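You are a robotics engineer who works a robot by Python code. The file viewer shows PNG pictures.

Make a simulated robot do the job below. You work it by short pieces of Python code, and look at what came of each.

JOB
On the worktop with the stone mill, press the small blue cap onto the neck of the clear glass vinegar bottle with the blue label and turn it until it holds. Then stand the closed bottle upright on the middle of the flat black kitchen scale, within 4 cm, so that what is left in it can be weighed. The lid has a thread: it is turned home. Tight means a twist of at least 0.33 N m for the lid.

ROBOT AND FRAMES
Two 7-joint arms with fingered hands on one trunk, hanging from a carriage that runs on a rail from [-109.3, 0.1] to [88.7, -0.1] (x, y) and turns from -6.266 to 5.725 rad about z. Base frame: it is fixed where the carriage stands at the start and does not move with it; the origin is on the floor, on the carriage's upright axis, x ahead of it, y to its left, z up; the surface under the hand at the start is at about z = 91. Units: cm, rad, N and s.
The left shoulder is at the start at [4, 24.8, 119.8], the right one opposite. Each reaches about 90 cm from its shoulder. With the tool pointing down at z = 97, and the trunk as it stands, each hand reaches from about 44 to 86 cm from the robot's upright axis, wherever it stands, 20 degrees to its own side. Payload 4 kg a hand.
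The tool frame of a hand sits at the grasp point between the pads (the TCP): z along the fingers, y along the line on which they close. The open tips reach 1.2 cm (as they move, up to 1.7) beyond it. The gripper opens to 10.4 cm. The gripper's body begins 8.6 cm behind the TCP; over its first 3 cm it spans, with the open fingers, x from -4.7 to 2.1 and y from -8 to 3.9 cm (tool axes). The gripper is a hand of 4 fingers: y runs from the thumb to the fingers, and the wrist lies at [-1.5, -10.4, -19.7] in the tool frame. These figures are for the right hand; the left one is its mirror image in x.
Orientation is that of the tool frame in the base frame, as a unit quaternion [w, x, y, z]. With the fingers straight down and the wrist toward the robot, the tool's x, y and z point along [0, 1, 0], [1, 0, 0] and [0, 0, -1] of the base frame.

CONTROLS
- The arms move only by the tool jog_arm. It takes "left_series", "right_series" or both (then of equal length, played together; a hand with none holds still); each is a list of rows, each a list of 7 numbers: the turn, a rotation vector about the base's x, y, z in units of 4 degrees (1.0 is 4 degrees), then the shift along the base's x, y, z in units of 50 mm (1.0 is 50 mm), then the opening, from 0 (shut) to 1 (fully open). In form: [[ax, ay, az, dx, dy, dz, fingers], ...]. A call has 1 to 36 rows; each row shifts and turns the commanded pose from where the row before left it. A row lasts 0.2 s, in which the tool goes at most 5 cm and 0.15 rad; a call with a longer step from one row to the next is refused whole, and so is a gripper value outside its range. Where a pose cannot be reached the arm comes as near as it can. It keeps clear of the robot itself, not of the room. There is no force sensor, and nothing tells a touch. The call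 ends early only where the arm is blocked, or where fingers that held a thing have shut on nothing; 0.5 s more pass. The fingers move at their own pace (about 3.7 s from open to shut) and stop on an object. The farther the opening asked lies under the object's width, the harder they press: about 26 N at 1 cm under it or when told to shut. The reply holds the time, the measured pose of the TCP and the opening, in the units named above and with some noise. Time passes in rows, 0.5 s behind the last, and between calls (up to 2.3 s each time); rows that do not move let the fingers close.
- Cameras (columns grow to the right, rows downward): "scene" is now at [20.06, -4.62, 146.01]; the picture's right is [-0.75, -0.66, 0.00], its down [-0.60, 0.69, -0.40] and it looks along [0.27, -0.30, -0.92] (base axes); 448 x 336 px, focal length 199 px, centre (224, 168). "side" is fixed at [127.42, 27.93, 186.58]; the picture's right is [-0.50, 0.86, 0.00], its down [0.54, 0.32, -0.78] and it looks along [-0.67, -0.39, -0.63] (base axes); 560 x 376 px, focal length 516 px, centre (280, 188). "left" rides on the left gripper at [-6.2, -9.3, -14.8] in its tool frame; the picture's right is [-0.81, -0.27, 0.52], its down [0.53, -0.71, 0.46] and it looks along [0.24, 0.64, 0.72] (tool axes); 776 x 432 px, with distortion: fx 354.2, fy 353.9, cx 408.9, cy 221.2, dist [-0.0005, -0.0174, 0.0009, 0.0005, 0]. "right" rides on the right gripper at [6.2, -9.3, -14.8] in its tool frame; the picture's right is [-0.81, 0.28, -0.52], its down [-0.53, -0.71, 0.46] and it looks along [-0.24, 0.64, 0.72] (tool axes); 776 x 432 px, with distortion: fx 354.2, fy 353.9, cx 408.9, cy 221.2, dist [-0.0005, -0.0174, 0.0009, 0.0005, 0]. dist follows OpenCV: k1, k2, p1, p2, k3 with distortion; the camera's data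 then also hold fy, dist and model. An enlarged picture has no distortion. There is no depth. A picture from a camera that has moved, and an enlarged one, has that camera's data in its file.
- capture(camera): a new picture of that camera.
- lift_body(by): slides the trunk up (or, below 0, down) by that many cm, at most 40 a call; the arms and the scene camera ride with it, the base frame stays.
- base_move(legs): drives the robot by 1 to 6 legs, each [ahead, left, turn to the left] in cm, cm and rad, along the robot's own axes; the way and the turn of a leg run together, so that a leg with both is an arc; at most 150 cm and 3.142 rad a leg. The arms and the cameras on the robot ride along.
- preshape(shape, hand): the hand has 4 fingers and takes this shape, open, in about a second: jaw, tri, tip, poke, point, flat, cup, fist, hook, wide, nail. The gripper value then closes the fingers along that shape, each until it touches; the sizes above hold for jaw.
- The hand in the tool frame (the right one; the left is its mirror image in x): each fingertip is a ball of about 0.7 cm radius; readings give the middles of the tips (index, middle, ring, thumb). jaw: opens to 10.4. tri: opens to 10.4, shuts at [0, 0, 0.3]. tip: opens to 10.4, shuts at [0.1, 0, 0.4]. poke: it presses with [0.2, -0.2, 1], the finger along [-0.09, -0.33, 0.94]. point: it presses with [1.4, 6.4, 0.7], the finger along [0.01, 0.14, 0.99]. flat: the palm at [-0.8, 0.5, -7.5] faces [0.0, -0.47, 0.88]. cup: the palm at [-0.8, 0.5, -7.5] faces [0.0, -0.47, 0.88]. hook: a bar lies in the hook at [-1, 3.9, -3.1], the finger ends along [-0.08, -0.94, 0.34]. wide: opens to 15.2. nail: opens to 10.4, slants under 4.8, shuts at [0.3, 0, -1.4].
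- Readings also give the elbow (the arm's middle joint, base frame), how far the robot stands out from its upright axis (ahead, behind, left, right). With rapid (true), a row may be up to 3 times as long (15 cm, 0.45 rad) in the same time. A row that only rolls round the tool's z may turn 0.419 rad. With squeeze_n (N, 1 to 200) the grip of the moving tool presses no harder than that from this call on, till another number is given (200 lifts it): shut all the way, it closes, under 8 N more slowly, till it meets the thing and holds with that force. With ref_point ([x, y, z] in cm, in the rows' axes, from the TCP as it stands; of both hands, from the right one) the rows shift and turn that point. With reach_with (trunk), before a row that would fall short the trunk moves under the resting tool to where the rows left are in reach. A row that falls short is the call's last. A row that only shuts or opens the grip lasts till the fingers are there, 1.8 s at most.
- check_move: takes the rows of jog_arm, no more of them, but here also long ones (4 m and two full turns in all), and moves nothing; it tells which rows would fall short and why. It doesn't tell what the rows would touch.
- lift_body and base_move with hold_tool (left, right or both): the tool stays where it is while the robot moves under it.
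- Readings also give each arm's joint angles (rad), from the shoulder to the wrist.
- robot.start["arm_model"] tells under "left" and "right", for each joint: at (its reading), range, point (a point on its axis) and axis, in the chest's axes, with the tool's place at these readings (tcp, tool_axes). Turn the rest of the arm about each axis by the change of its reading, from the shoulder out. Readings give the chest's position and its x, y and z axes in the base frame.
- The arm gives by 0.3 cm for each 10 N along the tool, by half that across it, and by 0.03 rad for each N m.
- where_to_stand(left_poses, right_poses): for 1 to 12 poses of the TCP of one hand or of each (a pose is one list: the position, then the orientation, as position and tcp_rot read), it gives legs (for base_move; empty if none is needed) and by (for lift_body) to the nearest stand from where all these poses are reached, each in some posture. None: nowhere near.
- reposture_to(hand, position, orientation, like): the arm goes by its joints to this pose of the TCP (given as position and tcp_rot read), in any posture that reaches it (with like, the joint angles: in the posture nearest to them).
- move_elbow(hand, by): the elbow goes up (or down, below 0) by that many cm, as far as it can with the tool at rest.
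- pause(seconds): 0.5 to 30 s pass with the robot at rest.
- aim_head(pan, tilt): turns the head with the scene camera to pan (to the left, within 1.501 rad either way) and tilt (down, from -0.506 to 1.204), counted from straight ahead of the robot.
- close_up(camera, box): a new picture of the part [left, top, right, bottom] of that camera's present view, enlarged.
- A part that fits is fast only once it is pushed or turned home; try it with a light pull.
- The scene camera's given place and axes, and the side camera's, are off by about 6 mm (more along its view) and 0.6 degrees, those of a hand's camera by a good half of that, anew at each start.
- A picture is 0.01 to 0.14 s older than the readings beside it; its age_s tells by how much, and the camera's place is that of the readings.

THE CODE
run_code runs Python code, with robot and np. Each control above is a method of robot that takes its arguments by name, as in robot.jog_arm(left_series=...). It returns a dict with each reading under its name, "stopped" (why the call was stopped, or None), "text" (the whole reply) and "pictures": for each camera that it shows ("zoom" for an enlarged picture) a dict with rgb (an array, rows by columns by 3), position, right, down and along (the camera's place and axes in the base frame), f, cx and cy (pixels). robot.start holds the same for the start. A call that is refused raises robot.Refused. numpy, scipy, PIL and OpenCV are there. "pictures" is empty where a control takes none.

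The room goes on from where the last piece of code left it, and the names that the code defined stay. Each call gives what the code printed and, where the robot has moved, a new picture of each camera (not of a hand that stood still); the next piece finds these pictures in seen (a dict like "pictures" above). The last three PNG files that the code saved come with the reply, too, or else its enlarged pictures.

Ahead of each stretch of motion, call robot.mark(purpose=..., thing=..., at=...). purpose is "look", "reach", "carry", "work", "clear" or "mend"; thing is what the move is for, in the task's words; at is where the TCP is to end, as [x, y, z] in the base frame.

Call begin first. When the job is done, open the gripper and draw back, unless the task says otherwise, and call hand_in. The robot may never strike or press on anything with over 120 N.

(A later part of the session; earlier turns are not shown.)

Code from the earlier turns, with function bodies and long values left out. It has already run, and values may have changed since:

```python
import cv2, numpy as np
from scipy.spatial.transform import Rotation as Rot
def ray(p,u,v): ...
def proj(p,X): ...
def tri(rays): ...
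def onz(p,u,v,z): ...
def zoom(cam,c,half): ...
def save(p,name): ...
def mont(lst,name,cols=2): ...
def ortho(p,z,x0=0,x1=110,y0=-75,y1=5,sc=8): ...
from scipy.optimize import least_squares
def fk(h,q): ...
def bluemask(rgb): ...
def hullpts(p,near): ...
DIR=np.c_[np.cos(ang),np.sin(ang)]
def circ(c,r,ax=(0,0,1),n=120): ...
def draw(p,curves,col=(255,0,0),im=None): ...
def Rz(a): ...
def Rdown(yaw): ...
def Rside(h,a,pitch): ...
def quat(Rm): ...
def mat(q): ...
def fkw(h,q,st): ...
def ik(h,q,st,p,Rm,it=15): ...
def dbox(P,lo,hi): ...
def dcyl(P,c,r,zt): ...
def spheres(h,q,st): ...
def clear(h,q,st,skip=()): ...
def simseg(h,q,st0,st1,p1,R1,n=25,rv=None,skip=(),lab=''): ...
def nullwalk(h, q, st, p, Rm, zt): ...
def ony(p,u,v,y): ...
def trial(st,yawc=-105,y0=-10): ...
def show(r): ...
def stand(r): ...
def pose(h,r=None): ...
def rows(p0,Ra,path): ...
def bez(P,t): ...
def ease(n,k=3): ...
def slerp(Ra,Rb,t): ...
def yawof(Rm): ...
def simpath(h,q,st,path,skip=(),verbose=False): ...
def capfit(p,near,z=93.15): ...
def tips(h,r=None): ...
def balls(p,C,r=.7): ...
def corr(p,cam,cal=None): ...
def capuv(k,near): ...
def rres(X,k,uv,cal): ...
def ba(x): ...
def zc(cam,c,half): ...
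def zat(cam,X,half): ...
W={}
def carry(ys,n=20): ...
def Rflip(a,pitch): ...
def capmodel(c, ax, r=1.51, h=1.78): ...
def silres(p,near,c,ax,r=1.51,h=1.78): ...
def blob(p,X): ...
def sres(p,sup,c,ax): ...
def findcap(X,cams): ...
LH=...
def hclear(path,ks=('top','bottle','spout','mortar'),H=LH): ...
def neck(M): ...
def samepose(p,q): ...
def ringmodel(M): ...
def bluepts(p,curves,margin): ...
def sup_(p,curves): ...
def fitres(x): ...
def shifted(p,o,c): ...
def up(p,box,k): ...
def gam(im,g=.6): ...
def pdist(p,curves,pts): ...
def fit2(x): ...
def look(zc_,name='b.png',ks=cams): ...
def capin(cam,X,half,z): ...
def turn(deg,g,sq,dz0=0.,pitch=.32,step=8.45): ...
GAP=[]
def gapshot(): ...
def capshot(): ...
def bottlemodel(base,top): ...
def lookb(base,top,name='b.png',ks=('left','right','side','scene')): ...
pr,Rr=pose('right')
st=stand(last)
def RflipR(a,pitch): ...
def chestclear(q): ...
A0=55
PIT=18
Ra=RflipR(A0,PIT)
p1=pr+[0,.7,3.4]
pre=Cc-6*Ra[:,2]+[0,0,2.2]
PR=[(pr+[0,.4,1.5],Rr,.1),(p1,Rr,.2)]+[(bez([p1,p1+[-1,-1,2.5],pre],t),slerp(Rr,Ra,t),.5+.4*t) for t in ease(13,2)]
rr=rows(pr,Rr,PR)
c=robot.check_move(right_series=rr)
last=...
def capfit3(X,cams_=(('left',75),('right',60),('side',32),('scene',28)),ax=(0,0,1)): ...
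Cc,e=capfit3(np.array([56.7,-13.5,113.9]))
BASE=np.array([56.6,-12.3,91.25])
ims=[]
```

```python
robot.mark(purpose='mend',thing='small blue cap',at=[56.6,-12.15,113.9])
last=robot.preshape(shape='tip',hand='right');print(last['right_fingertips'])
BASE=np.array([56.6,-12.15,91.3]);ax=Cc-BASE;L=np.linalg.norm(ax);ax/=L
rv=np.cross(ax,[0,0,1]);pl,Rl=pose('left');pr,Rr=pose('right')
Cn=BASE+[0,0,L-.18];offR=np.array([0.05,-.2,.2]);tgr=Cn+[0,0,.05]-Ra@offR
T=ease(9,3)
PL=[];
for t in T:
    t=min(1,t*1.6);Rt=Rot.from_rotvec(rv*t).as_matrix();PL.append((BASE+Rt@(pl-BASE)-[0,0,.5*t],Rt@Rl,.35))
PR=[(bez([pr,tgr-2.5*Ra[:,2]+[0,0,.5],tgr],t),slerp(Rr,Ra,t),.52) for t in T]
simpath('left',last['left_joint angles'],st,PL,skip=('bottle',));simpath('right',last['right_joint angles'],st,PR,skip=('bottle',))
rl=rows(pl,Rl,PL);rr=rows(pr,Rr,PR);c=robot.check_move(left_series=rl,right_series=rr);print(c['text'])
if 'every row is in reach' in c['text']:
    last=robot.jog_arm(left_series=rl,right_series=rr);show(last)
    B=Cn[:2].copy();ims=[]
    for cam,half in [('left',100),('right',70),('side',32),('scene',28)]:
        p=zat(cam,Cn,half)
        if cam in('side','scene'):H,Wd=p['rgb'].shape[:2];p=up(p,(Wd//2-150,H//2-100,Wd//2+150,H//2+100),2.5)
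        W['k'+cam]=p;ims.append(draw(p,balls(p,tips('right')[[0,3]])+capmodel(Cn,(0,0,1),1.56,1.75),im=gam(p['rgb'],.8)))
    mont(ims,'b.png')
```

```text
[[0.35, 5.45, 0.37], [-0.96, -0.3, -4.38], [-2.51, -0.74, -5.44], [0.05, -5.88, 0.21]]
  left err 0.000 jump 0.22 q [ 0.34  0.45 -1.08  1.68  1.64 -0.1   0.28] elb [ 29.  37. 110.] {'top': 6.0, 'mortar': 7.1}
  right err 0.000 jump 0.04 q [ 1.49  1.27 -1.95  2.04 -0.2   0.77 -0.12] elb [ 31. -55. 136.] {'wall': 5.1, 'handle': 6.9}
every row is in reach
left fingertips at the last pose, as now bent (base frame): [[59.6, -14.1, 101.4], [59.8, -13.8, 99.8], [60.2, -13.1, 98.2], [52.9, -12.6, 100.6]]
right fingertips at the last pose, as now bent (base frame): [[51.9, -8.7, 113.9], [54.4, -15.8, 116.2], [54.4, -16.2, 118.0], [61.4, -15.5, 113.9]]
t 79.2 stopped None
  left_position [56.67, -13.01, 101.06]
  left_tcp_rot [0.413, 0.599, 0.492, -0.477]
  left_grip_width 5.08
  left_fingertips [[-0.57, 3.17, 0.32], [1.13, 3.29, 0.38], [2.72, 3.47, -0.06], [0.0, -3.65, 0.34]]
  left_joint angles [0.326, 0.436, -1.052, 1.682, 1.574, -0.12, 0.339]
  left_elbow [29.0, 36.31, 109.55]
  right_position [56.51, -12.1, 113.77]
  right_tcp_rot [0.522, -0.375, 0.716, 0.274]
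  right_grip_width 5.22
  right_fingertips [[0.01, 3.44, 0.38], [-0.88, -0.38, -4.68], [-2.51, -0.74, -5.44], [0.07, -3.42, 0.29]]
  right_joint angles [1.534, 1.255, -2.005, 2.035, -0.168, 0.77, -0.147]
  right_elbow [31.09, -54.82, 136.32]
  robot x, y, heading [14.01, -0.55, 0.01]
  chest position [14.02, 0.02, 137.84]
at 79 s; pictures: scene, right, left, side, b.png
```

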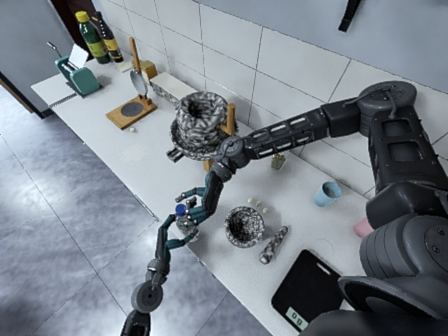

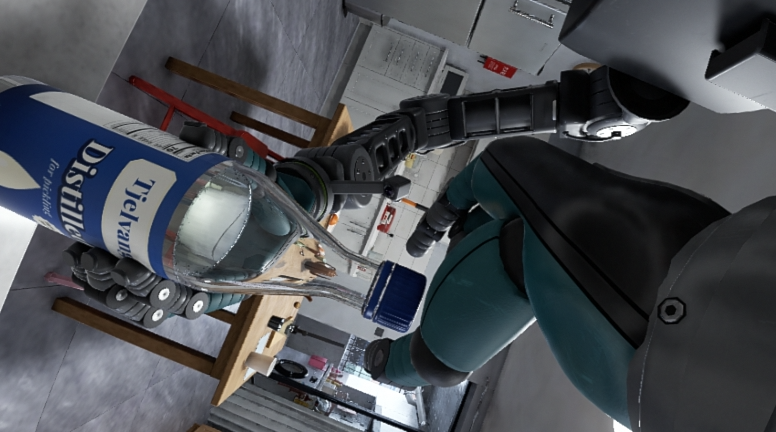

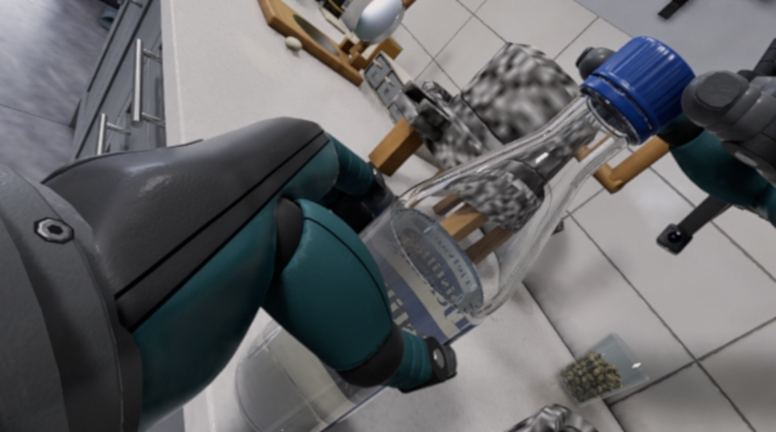

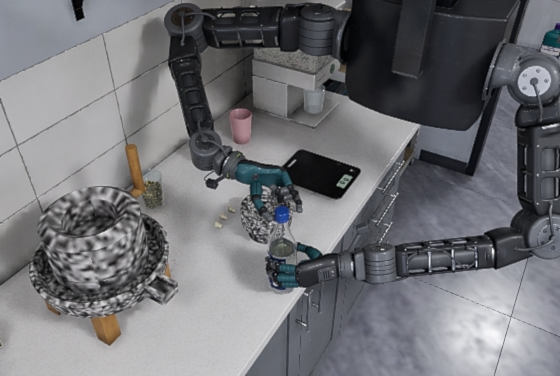

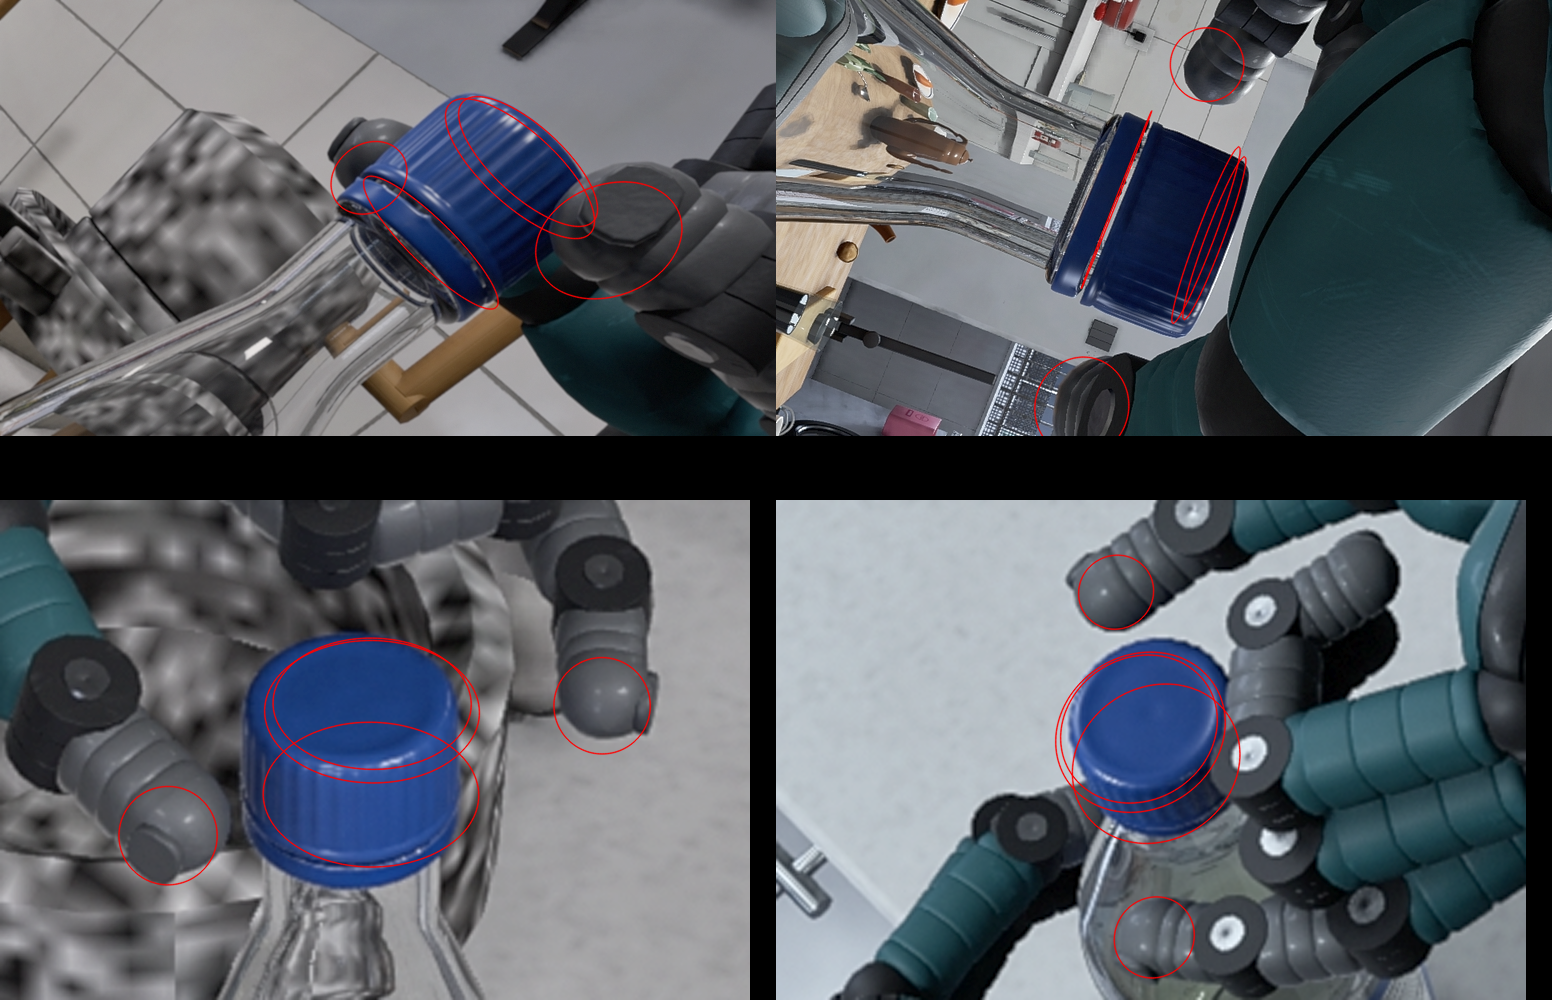

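```python
pr,Rr=pose('right');Cn=np.array([56.75,-12.43,113.92])
d=Rr@np.array([0,-.2,-.2])+[0,0,.1]
robot.mark(purpose='work',thing='small blue cap',at=[float(v) for v in Cn])
last=robot.jog_arm(right_series=[[0,0,0,*map(float,d/5),.38],[0,0,0,0,0,0,.1],[0,0,0,0,0,0,.1],[0,0,0,0,0,0,.1]],squeeze_n=24);show(last)
LOG=[]
def snap():
    e={'r':last,'L':robot.close_up(camera='left',box=[530,25,746,145])['pictures']['zoom'],'R':robot.close_up(camera='right',box=[305,245,485,345])['pictures']['zoom'],
       'S':zoom('side',(282,214),32),'C':zoom('scene',(181,211),28)}
    LOG.append(e);return e
def view(i,j,name='b.png'):
    ims=[]
    for k in('L','R','S','C'):
        for e in(LOG[i],LOG[j]):
            p=e[k]
            if k in'SC':H,Wd=p['rgb'].shape[:2];p=up(p,(Wd//2-129,H//2-72,Wd//2+129,H//2+72),3)
            ims.append(gam(p['rgb'],.65))
    mont(ims,name)
snap();view(0,0)
```

```text
t 81.0 stopped None
  left_position [56.7, -13.04, 101.16]
  left_tcp_rot [0.414, 0.6, 0.49, -0.477]
  left_grip_width 5.06
  left_fingertips [[-0.69, 3.18, 0.48], [0.95, 3.34, 0.35], [2.72, 3.47, -0.06], [0.0, -3.65, 0.34]]
  left_joint angles [0.318, 0.429, -1.04, 1.679, 1.604, -0.129, 0.298]
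  left_elbow [29.16, 35.87, 109.1]
  right_position [56.6, -12.32, 114.11]
  right_tcp_rot [0.522, -0.375, 0.716, 0.274]
  right_grip_width 2.67
  right_fingertips [[0.1, 1.76, 0.28], [-0.89, -0.3, -5.66], [-2.54, -0.6, -6.3], [0.02, -2.02, 0.25]]
  right_joint angles [1.538, 1.262, -2.005, 2.033, -0.171, 0.778, -0.141]
  right_elbow [30.72, -55.0, 135.96]
  robot x, y, heading [14.01, -0.55, 0.01]
  chest position [14.06, -0.0, 137.84]
at 81 s; pictures: scene, right, side, b.png
```

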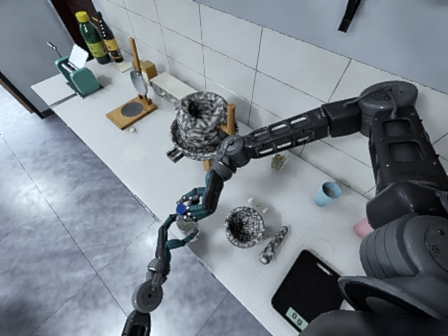

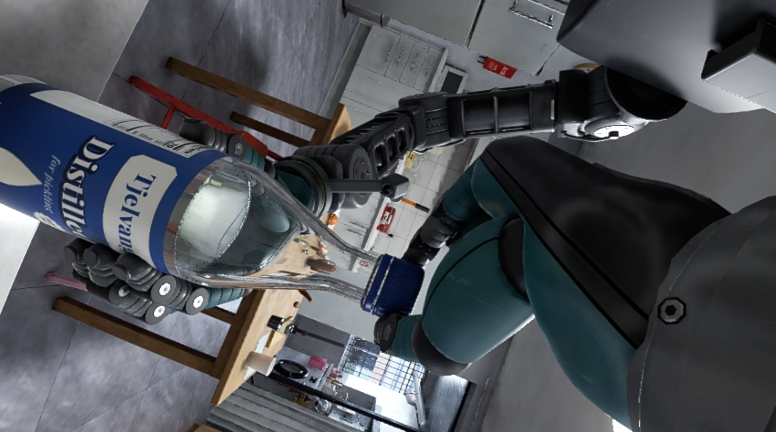

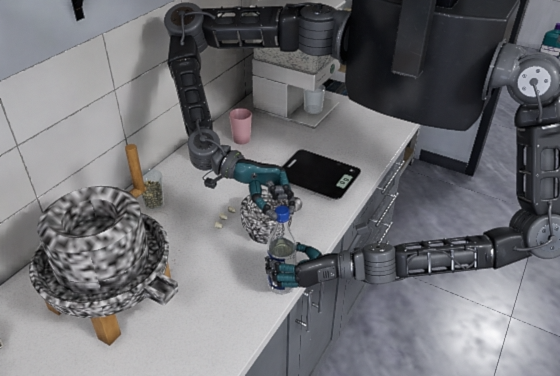

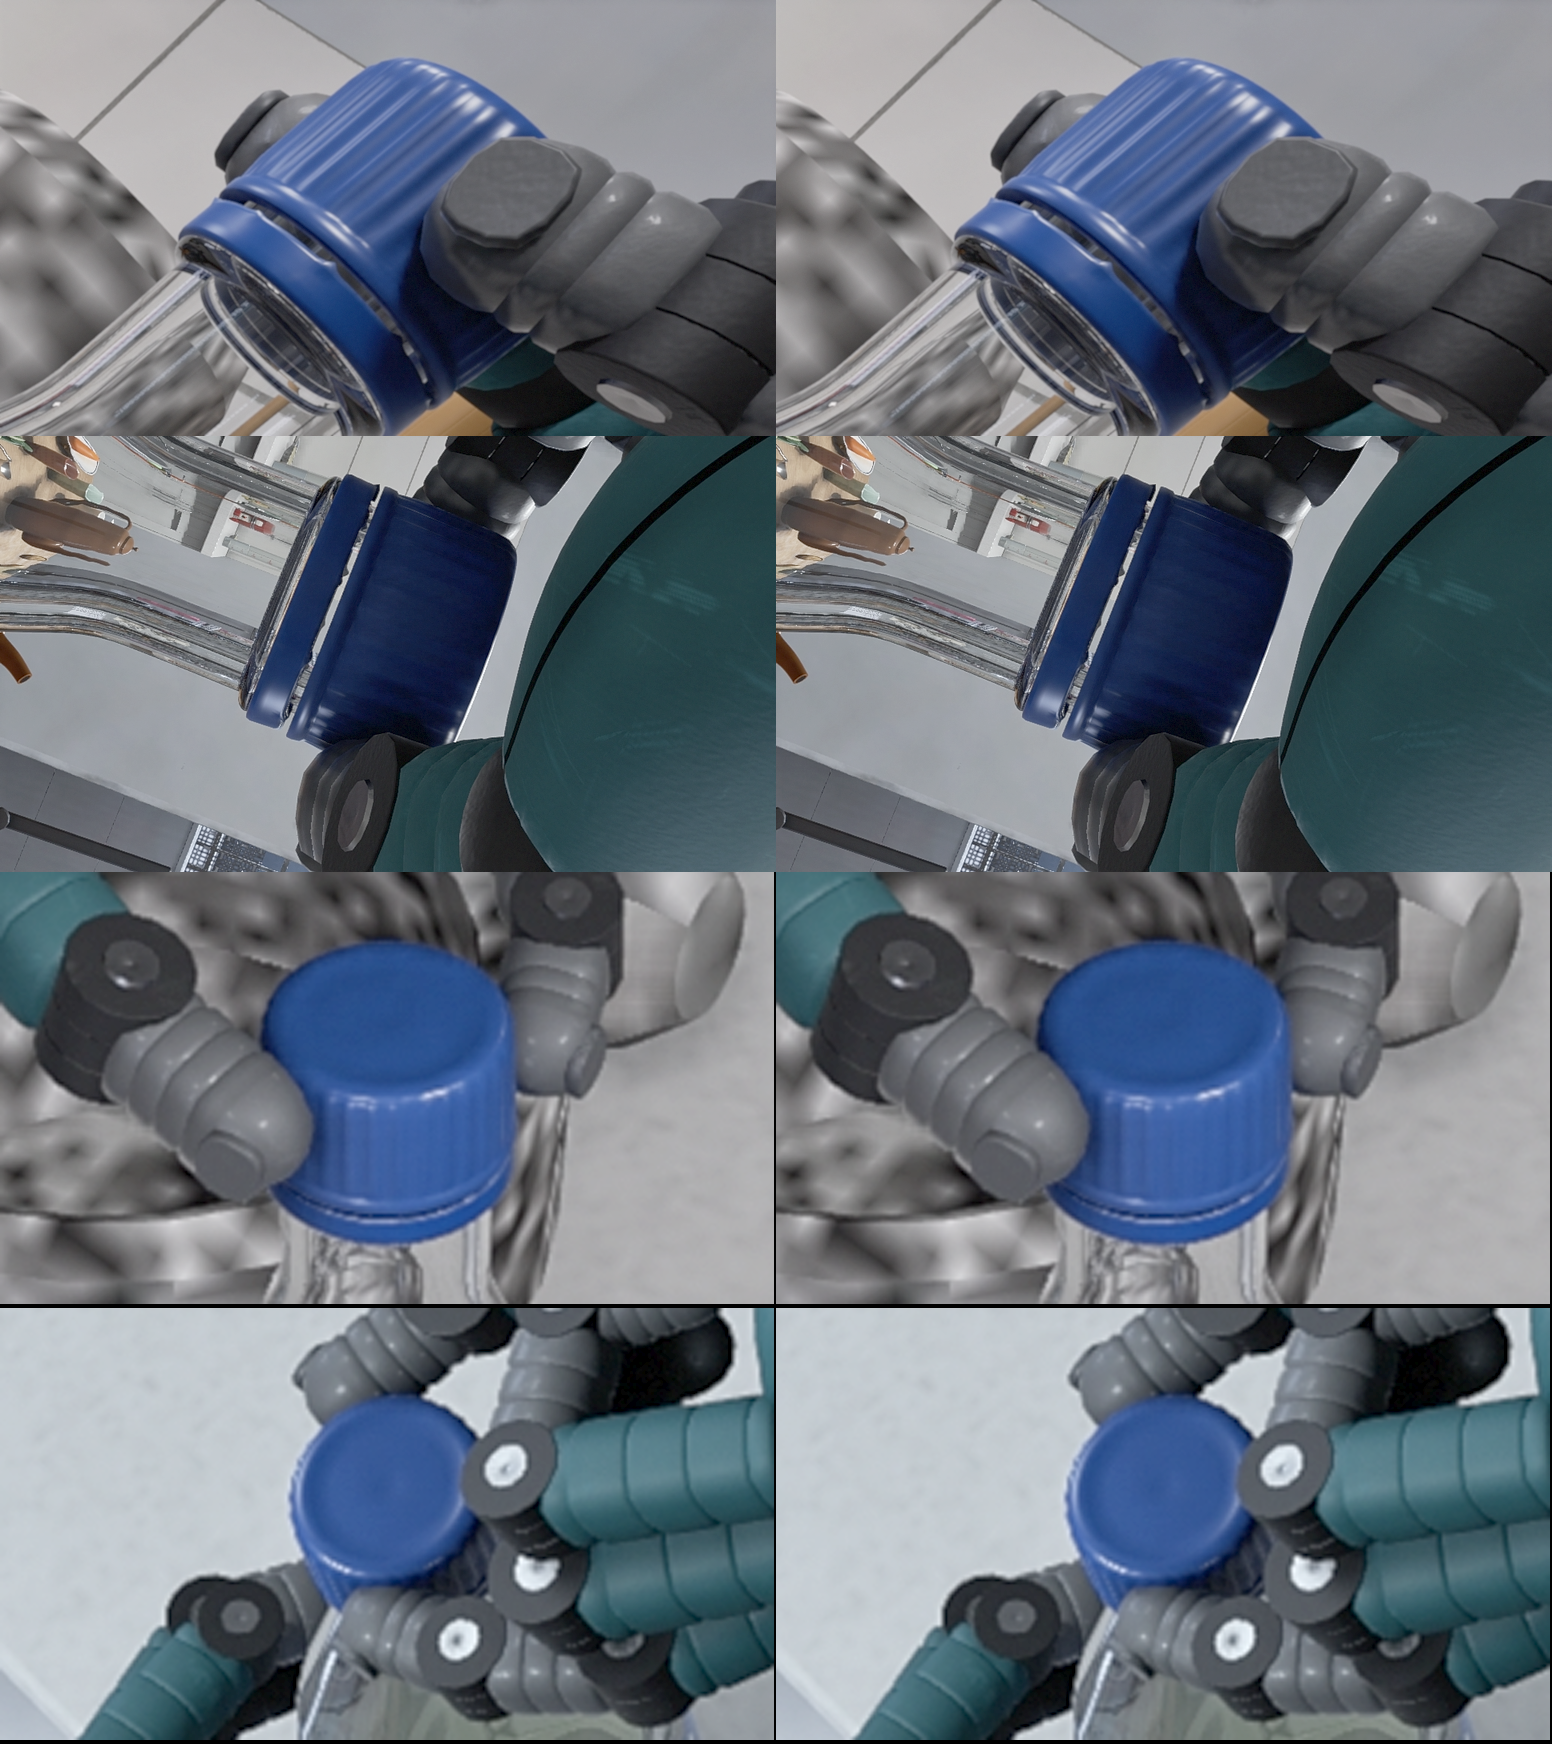

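```python
def relyaw(h,r0,r1): return np.round(np.degrees(Rot.from_matrix(pose(h,r1)[1]@pose(h,r0)[1].T).as_rotvec()),2)
def twist(deg,n,sq=24):
    pr,Rr=pose('right');ref=Rr@np.array([.05,-.13,.2])
    return robot.jog_arm(right_series=[[0,0,float(-deg/n/4),0,0,float(-.4*deg/n/360/5),.1]]*n,ref_point=[float(v) for v in ref],squeeze_n=sq)
def brief():
    print(last['stopped'],'R',relyaw('right',LOG[0]['r'],last),'L',relyaw('left',LOG[0]['r'],last));
    for k in('right_position','right_grip_width','right_fingertips','right_joint angles','right_elbow','left_position','left_fingertips','left_joint angles'):print(' ',k,last[k])
robot.mark(purpose='work',thing='small blue cap',at=[float(v) for v in Cn])
last=twist(16,3);snap();brief();view(-2,-1)
```

```text
None R [ -0.19   0.18 -16.  ] L [ 0.12  0.02 -0.34]
  right_position [56.39, -12.4, 114.12]
  right_grip_width 2.52
  right_fingertips [[0.05, 1.72, 0.18], [-0.9, -0.22, -5.82], [-2.49, -0.48, -6.43], [-0.05, -2.22, 0.34]]
  right_joint angles [1.475, 1.374, -1.981, 2.225, -0.099, 0.429, -0.18]
  right_elbow [27.24, -56.16, 135.52]
  left_position [56.5, -13.22, 101.36]
  left_fingertips [[-0.69, 3.18, 0.48], [0.97, 3.36, 0.37], [2.72, 3.47, -0.06], [0.0, -3.65, 0.34]]
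  left_joint angles [0.318, 0.428, -1.038, 1.677, 1.611, -0.136, 0.29]
at 82 s; pictures: scene, right, side, b.png
```

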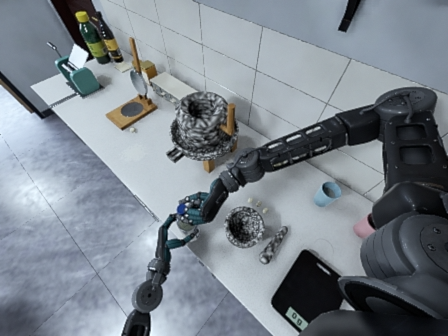

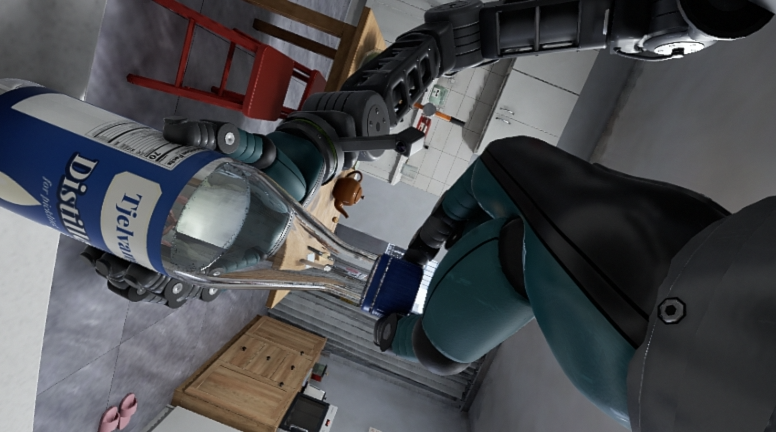

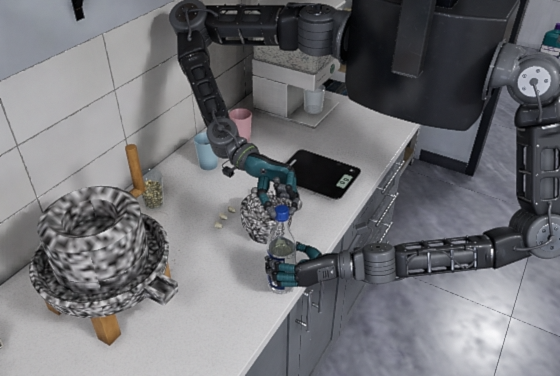

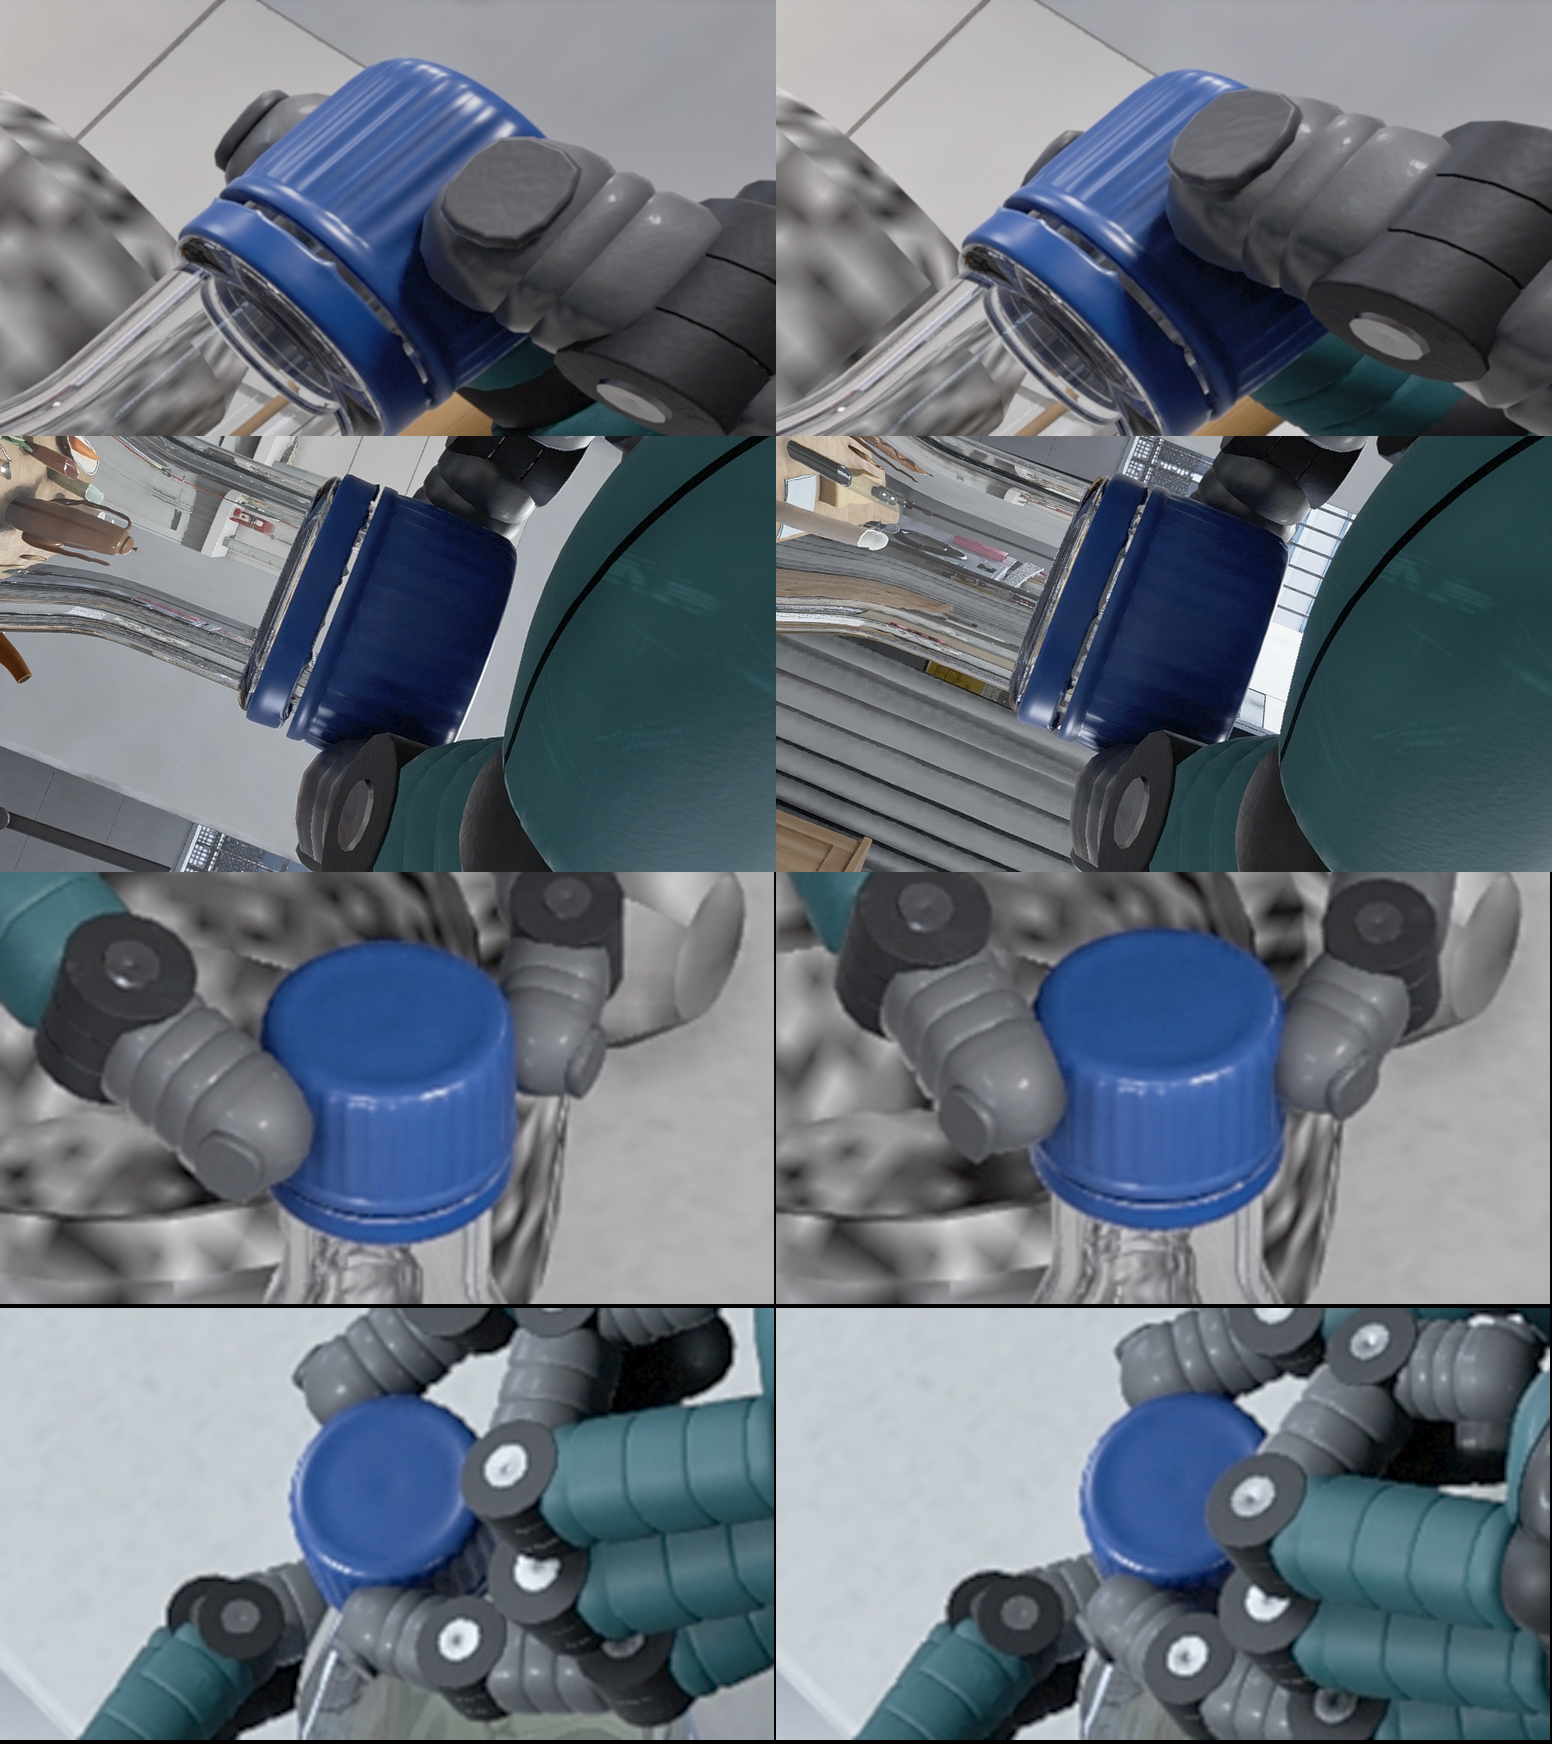

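```python
def both(dr_,dl_,n,run=True):
    pr,Rr=pose('right');pl,Rl=pose('left');cR=pr+Rr@np.array([.05,-.2,.2]);cL=pl+Rl@axisL
    PR=[(cR+Rz(-dr_*t)@(pr-cR)-[0,0,.45*(dr_+dl_)*t/360],Rz(-dr_*t)@Rr,.1) for t in np.linspace(0,1,n+1)[1:]]
    PL=[(cL+Rz(dl_*t)@(pl-cL),Rz(dl_*t)@Rl,.35) for t in np.linspace(0,1,n+1)[1:]]
    simpath('left',last['left_joint angles'],st,PL,skip=('bottle',),verbose=not run);simpath('right',last['right_joint angles'],st,PR,skip=('bottle',),verbose=not run)
    rl=rows(pl,Rl,PL);rr=rows(pr,Rr,PR);c=robot.check_move(left_series=rl,right_series=rr);print(c['text'][:200])
    if run and 'every row is in reach' in c['text']: return robot.jog_arm(left_series=rl,right_series=rr)
    return last
pl,Rl=pose('left');axisL=Rl.T@(np.array([56.55,-12.3,pl[2]])-pl);print(axisL)
both(12,56,8,run=False)
robot.mark(purpose='work',thing='small blue cap',at=[float(v) for v in Cn])
last=both(6,24,6);snap();brief();view(-2,-1)
```

```text
[ 0.18256552 -0.11835899 -0.89529938]
[ 56.6 -13.2 101.4] -3 [ 0.09  0.3  -0.82  1.73  1.05 -0.21  0.63] [ 23.  32. 107.] 0.0
[ 56.7 -13.2 101.4] 4 [-0.09  0.15 -0.67  1.77  0.81 -0.25  0.66] [ 18.  28. 105.] 0.0
[ 56.8 -13.2 101.4] 11 [-0.23  0.   -0.58  1.79  0.64 -0.24  0.65] [ 13.  23. 106.] 0.0
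[ 56.9 -13.1 101.4] 18 [-0.34 -0.14 -0.52  1.8   0.52 -0.2   0.62] [ 10.  19. 107.] 0.0
[ 57.  -13.1 101.4] 25 [-0.43 -0.27 -0.49  1.79  0.42 -0.12  0.57] [  8.  15. 109.] 0.0
[ 57.1 -13.  101.4] 32 [-0.51 -0.38 -0.47  1.76  0.35 -0.02  0.52] [  6.  11. 111.] 0.0
[ 57.2 -12.9 101.4] 39 [-0.52 -0.38 -0.53  1.73  1.08  0.17 -0.2 ] [  6.  11. 111.] 0.0
[ 57.3 -12.9 101.4] 46 [-0.5  -0.39 -0.58  1.67  1.05  0.36 -0.15] [  6.  11. 111.] 0.0
  left err 0.000 jump 0.73 q [-0.5  -0.39 -0.58  1.67  1.05  0.36 -0.15] elb [  6.  11. 111.] {'top': 5.4, 'mortar': 5.0}
[ 56.4 -12.4 114.1] 128 [ 1.46  1.38 -1.98  2.24 -0.08  0.4  -0.2 ] [ 27. -56. 136.] 0.0
[ 56.4 -12.4 114.1] 126 [ 1.45  1.39 -1.97  2.26 -0.06  0.36 -0.22] [ 27. -56. 136.] 0.0
[ 56.4 -12.4 114.1] 125 [ 1.43  1.4  -1.96  2.28 -0.03  0.33 -0.25] [ 27. -56. 136.] 0.0
[ 56.4 -12.4 114.1] 123 [ 1.41  1.4  -1.94  2.29 -0.    0.29 -0.28] [ 26. -56. 135.] 0.0
[ 56.4 -12.4 114.1] 122 [ 1.38  1.41 -1.92  2.31  0.03  0.26 -0.32] [ 26. -56. 135.] 0.0
[ 56.4 -12.4 114.1] 120 [ 1.35  1.41 -1.9   2.32  0.08  0.22 -0.36] [ 26. -56. 135.] 0.0
[ 56.4 -12.4 114. ] 119 [ 1.3   1.42 -1.85  2.34  0.14  0.19 -0.42] [ 26. -56. 135.] 0.0
[ 56.4 -12.3 114. ] 117 [ 1.24  1.42 -1.8   2.35  0.21  0.15 -0.5 ] [ 26. -56. 135.] 0.0
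  right err 0.000 jump 0.07 q [ 1.24  1.42 -1.8   2.35  0.21  0.15 -0.5 ] elb [ 26. -56. 135.] {'wall': 5.6}
every row is in reach
left fingertips at the last pose, as now bent (base frame): [[59.9, -10.7, 101.5], [59.8, -10.3, 99.9], [59.4, -9.7, 98.3], [54.9, -15.5, 100.7]]
right fingertips at the last pos
  left err 0.000 jump 0.43 q [-0.27 -0.06 -0.55  1.79  0.58 -0.22  0.64] elb [ 12.  21. 106.] {'top': 6.5, 'mortar': 5.4}
  right err 0.000 jump 0.02 q [ 1.41  1.4  -1.94  2.29 -0.    0.29 -0.28] elb [ 26. -56. 135.] {'wall': 5.7}
every row is in reach
left fingertips at the last pose, as now bent (base frame): [[60.1, -12.7, 101.5], [60.3, -12.3, 99.9], [60.2, -11.6, 98.3], [53.4, -14.1, 100.7]]
right fingertips at the last po
None R [ -0.2   -0.17 -22.1 ] L [-0.16 -0.23 23.35]
  right_position [56.69, -12.37, 114.14]
  right_grip_width 2.21
  right_fingertips [[0.1, 1.22, 0.21], [-0.92, -0.34, -5.92], [-2.5, -0.4, -6.53], [0.01, -1.63, 0.08]]
  right_joint angles [1.401, 1.395, -1.932, 2.283, 0.0, 0.29, -0.284]
  right_elbow [26.52, -56.37, 135.6]
  left_position [56.55, -13.23, 101.21]
  left_fingertips [[-0.7, 3.03, 0.36], [0.9, 3.18, 0.42], [2.62, 3.4, -0.16], [0.17, -3.93, 0.33]]
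  left_joint angles [-0.267, -0.038, -0.564, 1.791, 0.602, -0.213, 0.637]
at 84 s; pictures: scene, right, left, side, b.png
```

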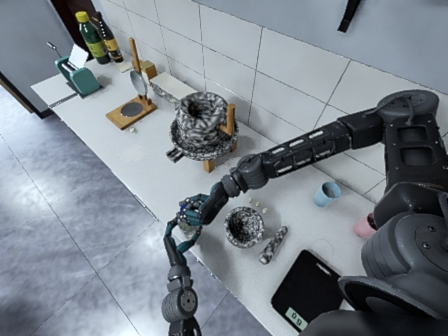

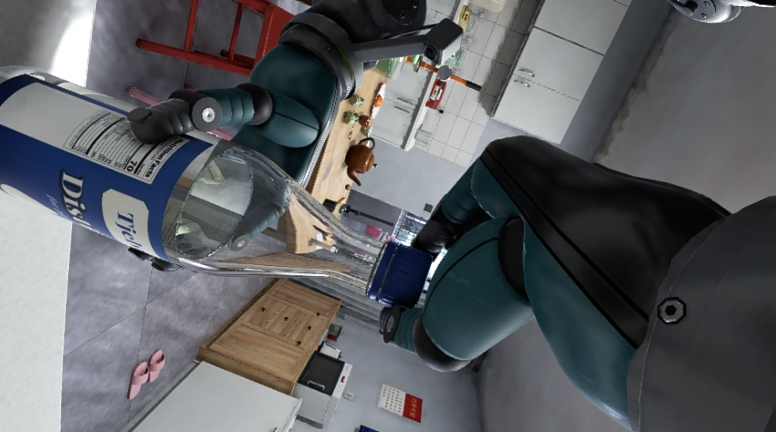

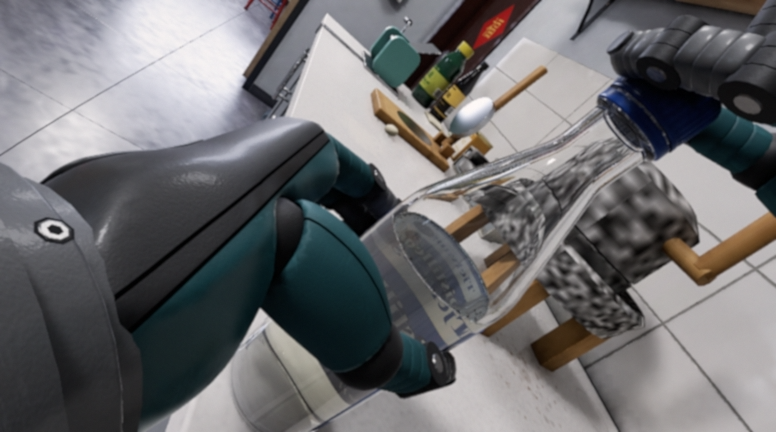

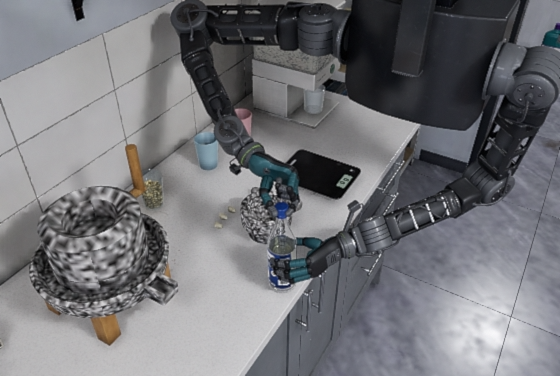

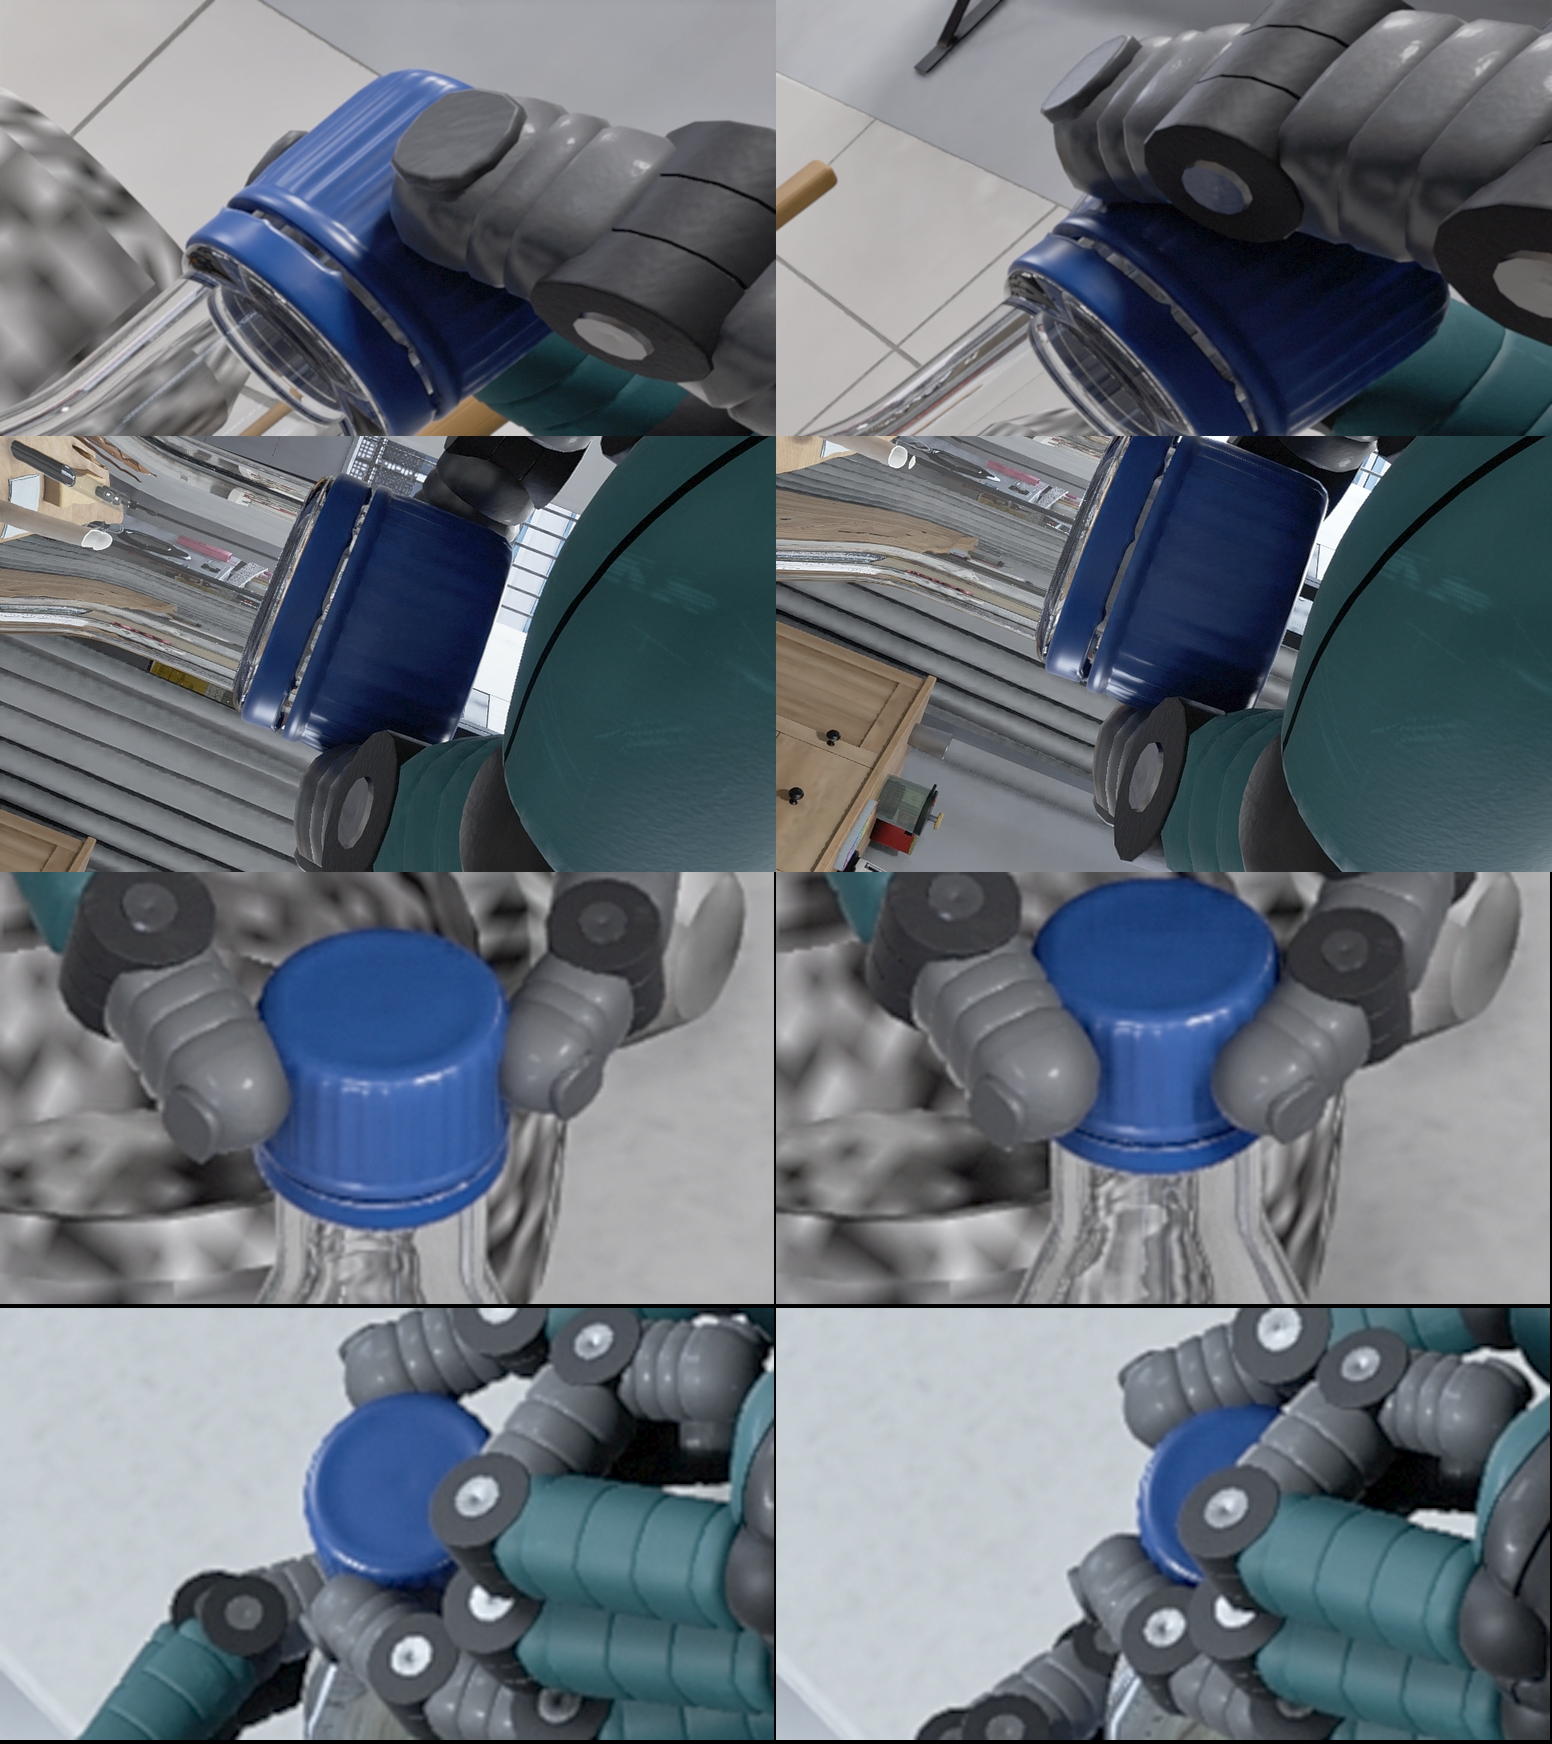

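```python
pr,Rr=pose('right');robot.mark(purpose='work',thing='small blue cap',at=[float(v) for v in Cn])
c0=pr+Rr@np.array([0,0,.3])
PR=[(pr,Rr,.47)]+[(c0+Rz(24*t)@(pr-c0)-.3*t*Ra[:,2]*[1,1,0],Rz(24*t)@Rr,.47) for t in(.25,.55,.85,1)]
simpath('right',last['right_joint angles'],st,PR,skip=('bottle',))
last=robot.jog_arm(right_series=rows(pr,Rr,PR));snap();brief();view(0,-1)
Cn,e=capfit3(Cn,(('left',75),('right',60),('side',32),('scene',28)));pr,Rr=pose('right');print(Cn,e,Rr.T@(Cn-pr))
```

```text
right err 0.000 jump 0.16 q [ 1.53  1.26 -1.99  2.01 -0.19  0.83 -0.14] elb [ 31. -55. 136.] {'wall': 5.8, 'handle': 6.1}
None R [-0.34  0.2   2.14] L [-0.03 -0.06 23.84]
  right_position [56.31, -12.76, 114.01]
  right_grip_width 5.04
  right_fingertips [[-0.03, 3.16, 0.42], [-0.86, -0.44, -4.68], [-2.48, -0.73, -5.57], [0.2, -3.31, 0.32]]
  right_joint angles [1.511, 1.26, -1.969, 2.009, -0.202, 0.833, -0.122]
  right_elbow [30.62, -54.78, 135.87]
  left_position [56.9, -12.86, 101.13]
  left_fingertips [[-0.62, 3.14, 0.34], [1.01, 3.28, 0.45], [2.67, 3.42, 0.04], [-0.07, -3.7, 0.32]]
  left_joint angles [-0.269, -0.045, -0.553, 1.787, 0.597, -0.213, 0.639]
[ 56.86688343 -12.39973464 113.96094179] 0.04938164003822694 [-0.14173186 -0.27568827  0.58840891]
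at 86 s; pictures: scene, right, left, side, b.png
```

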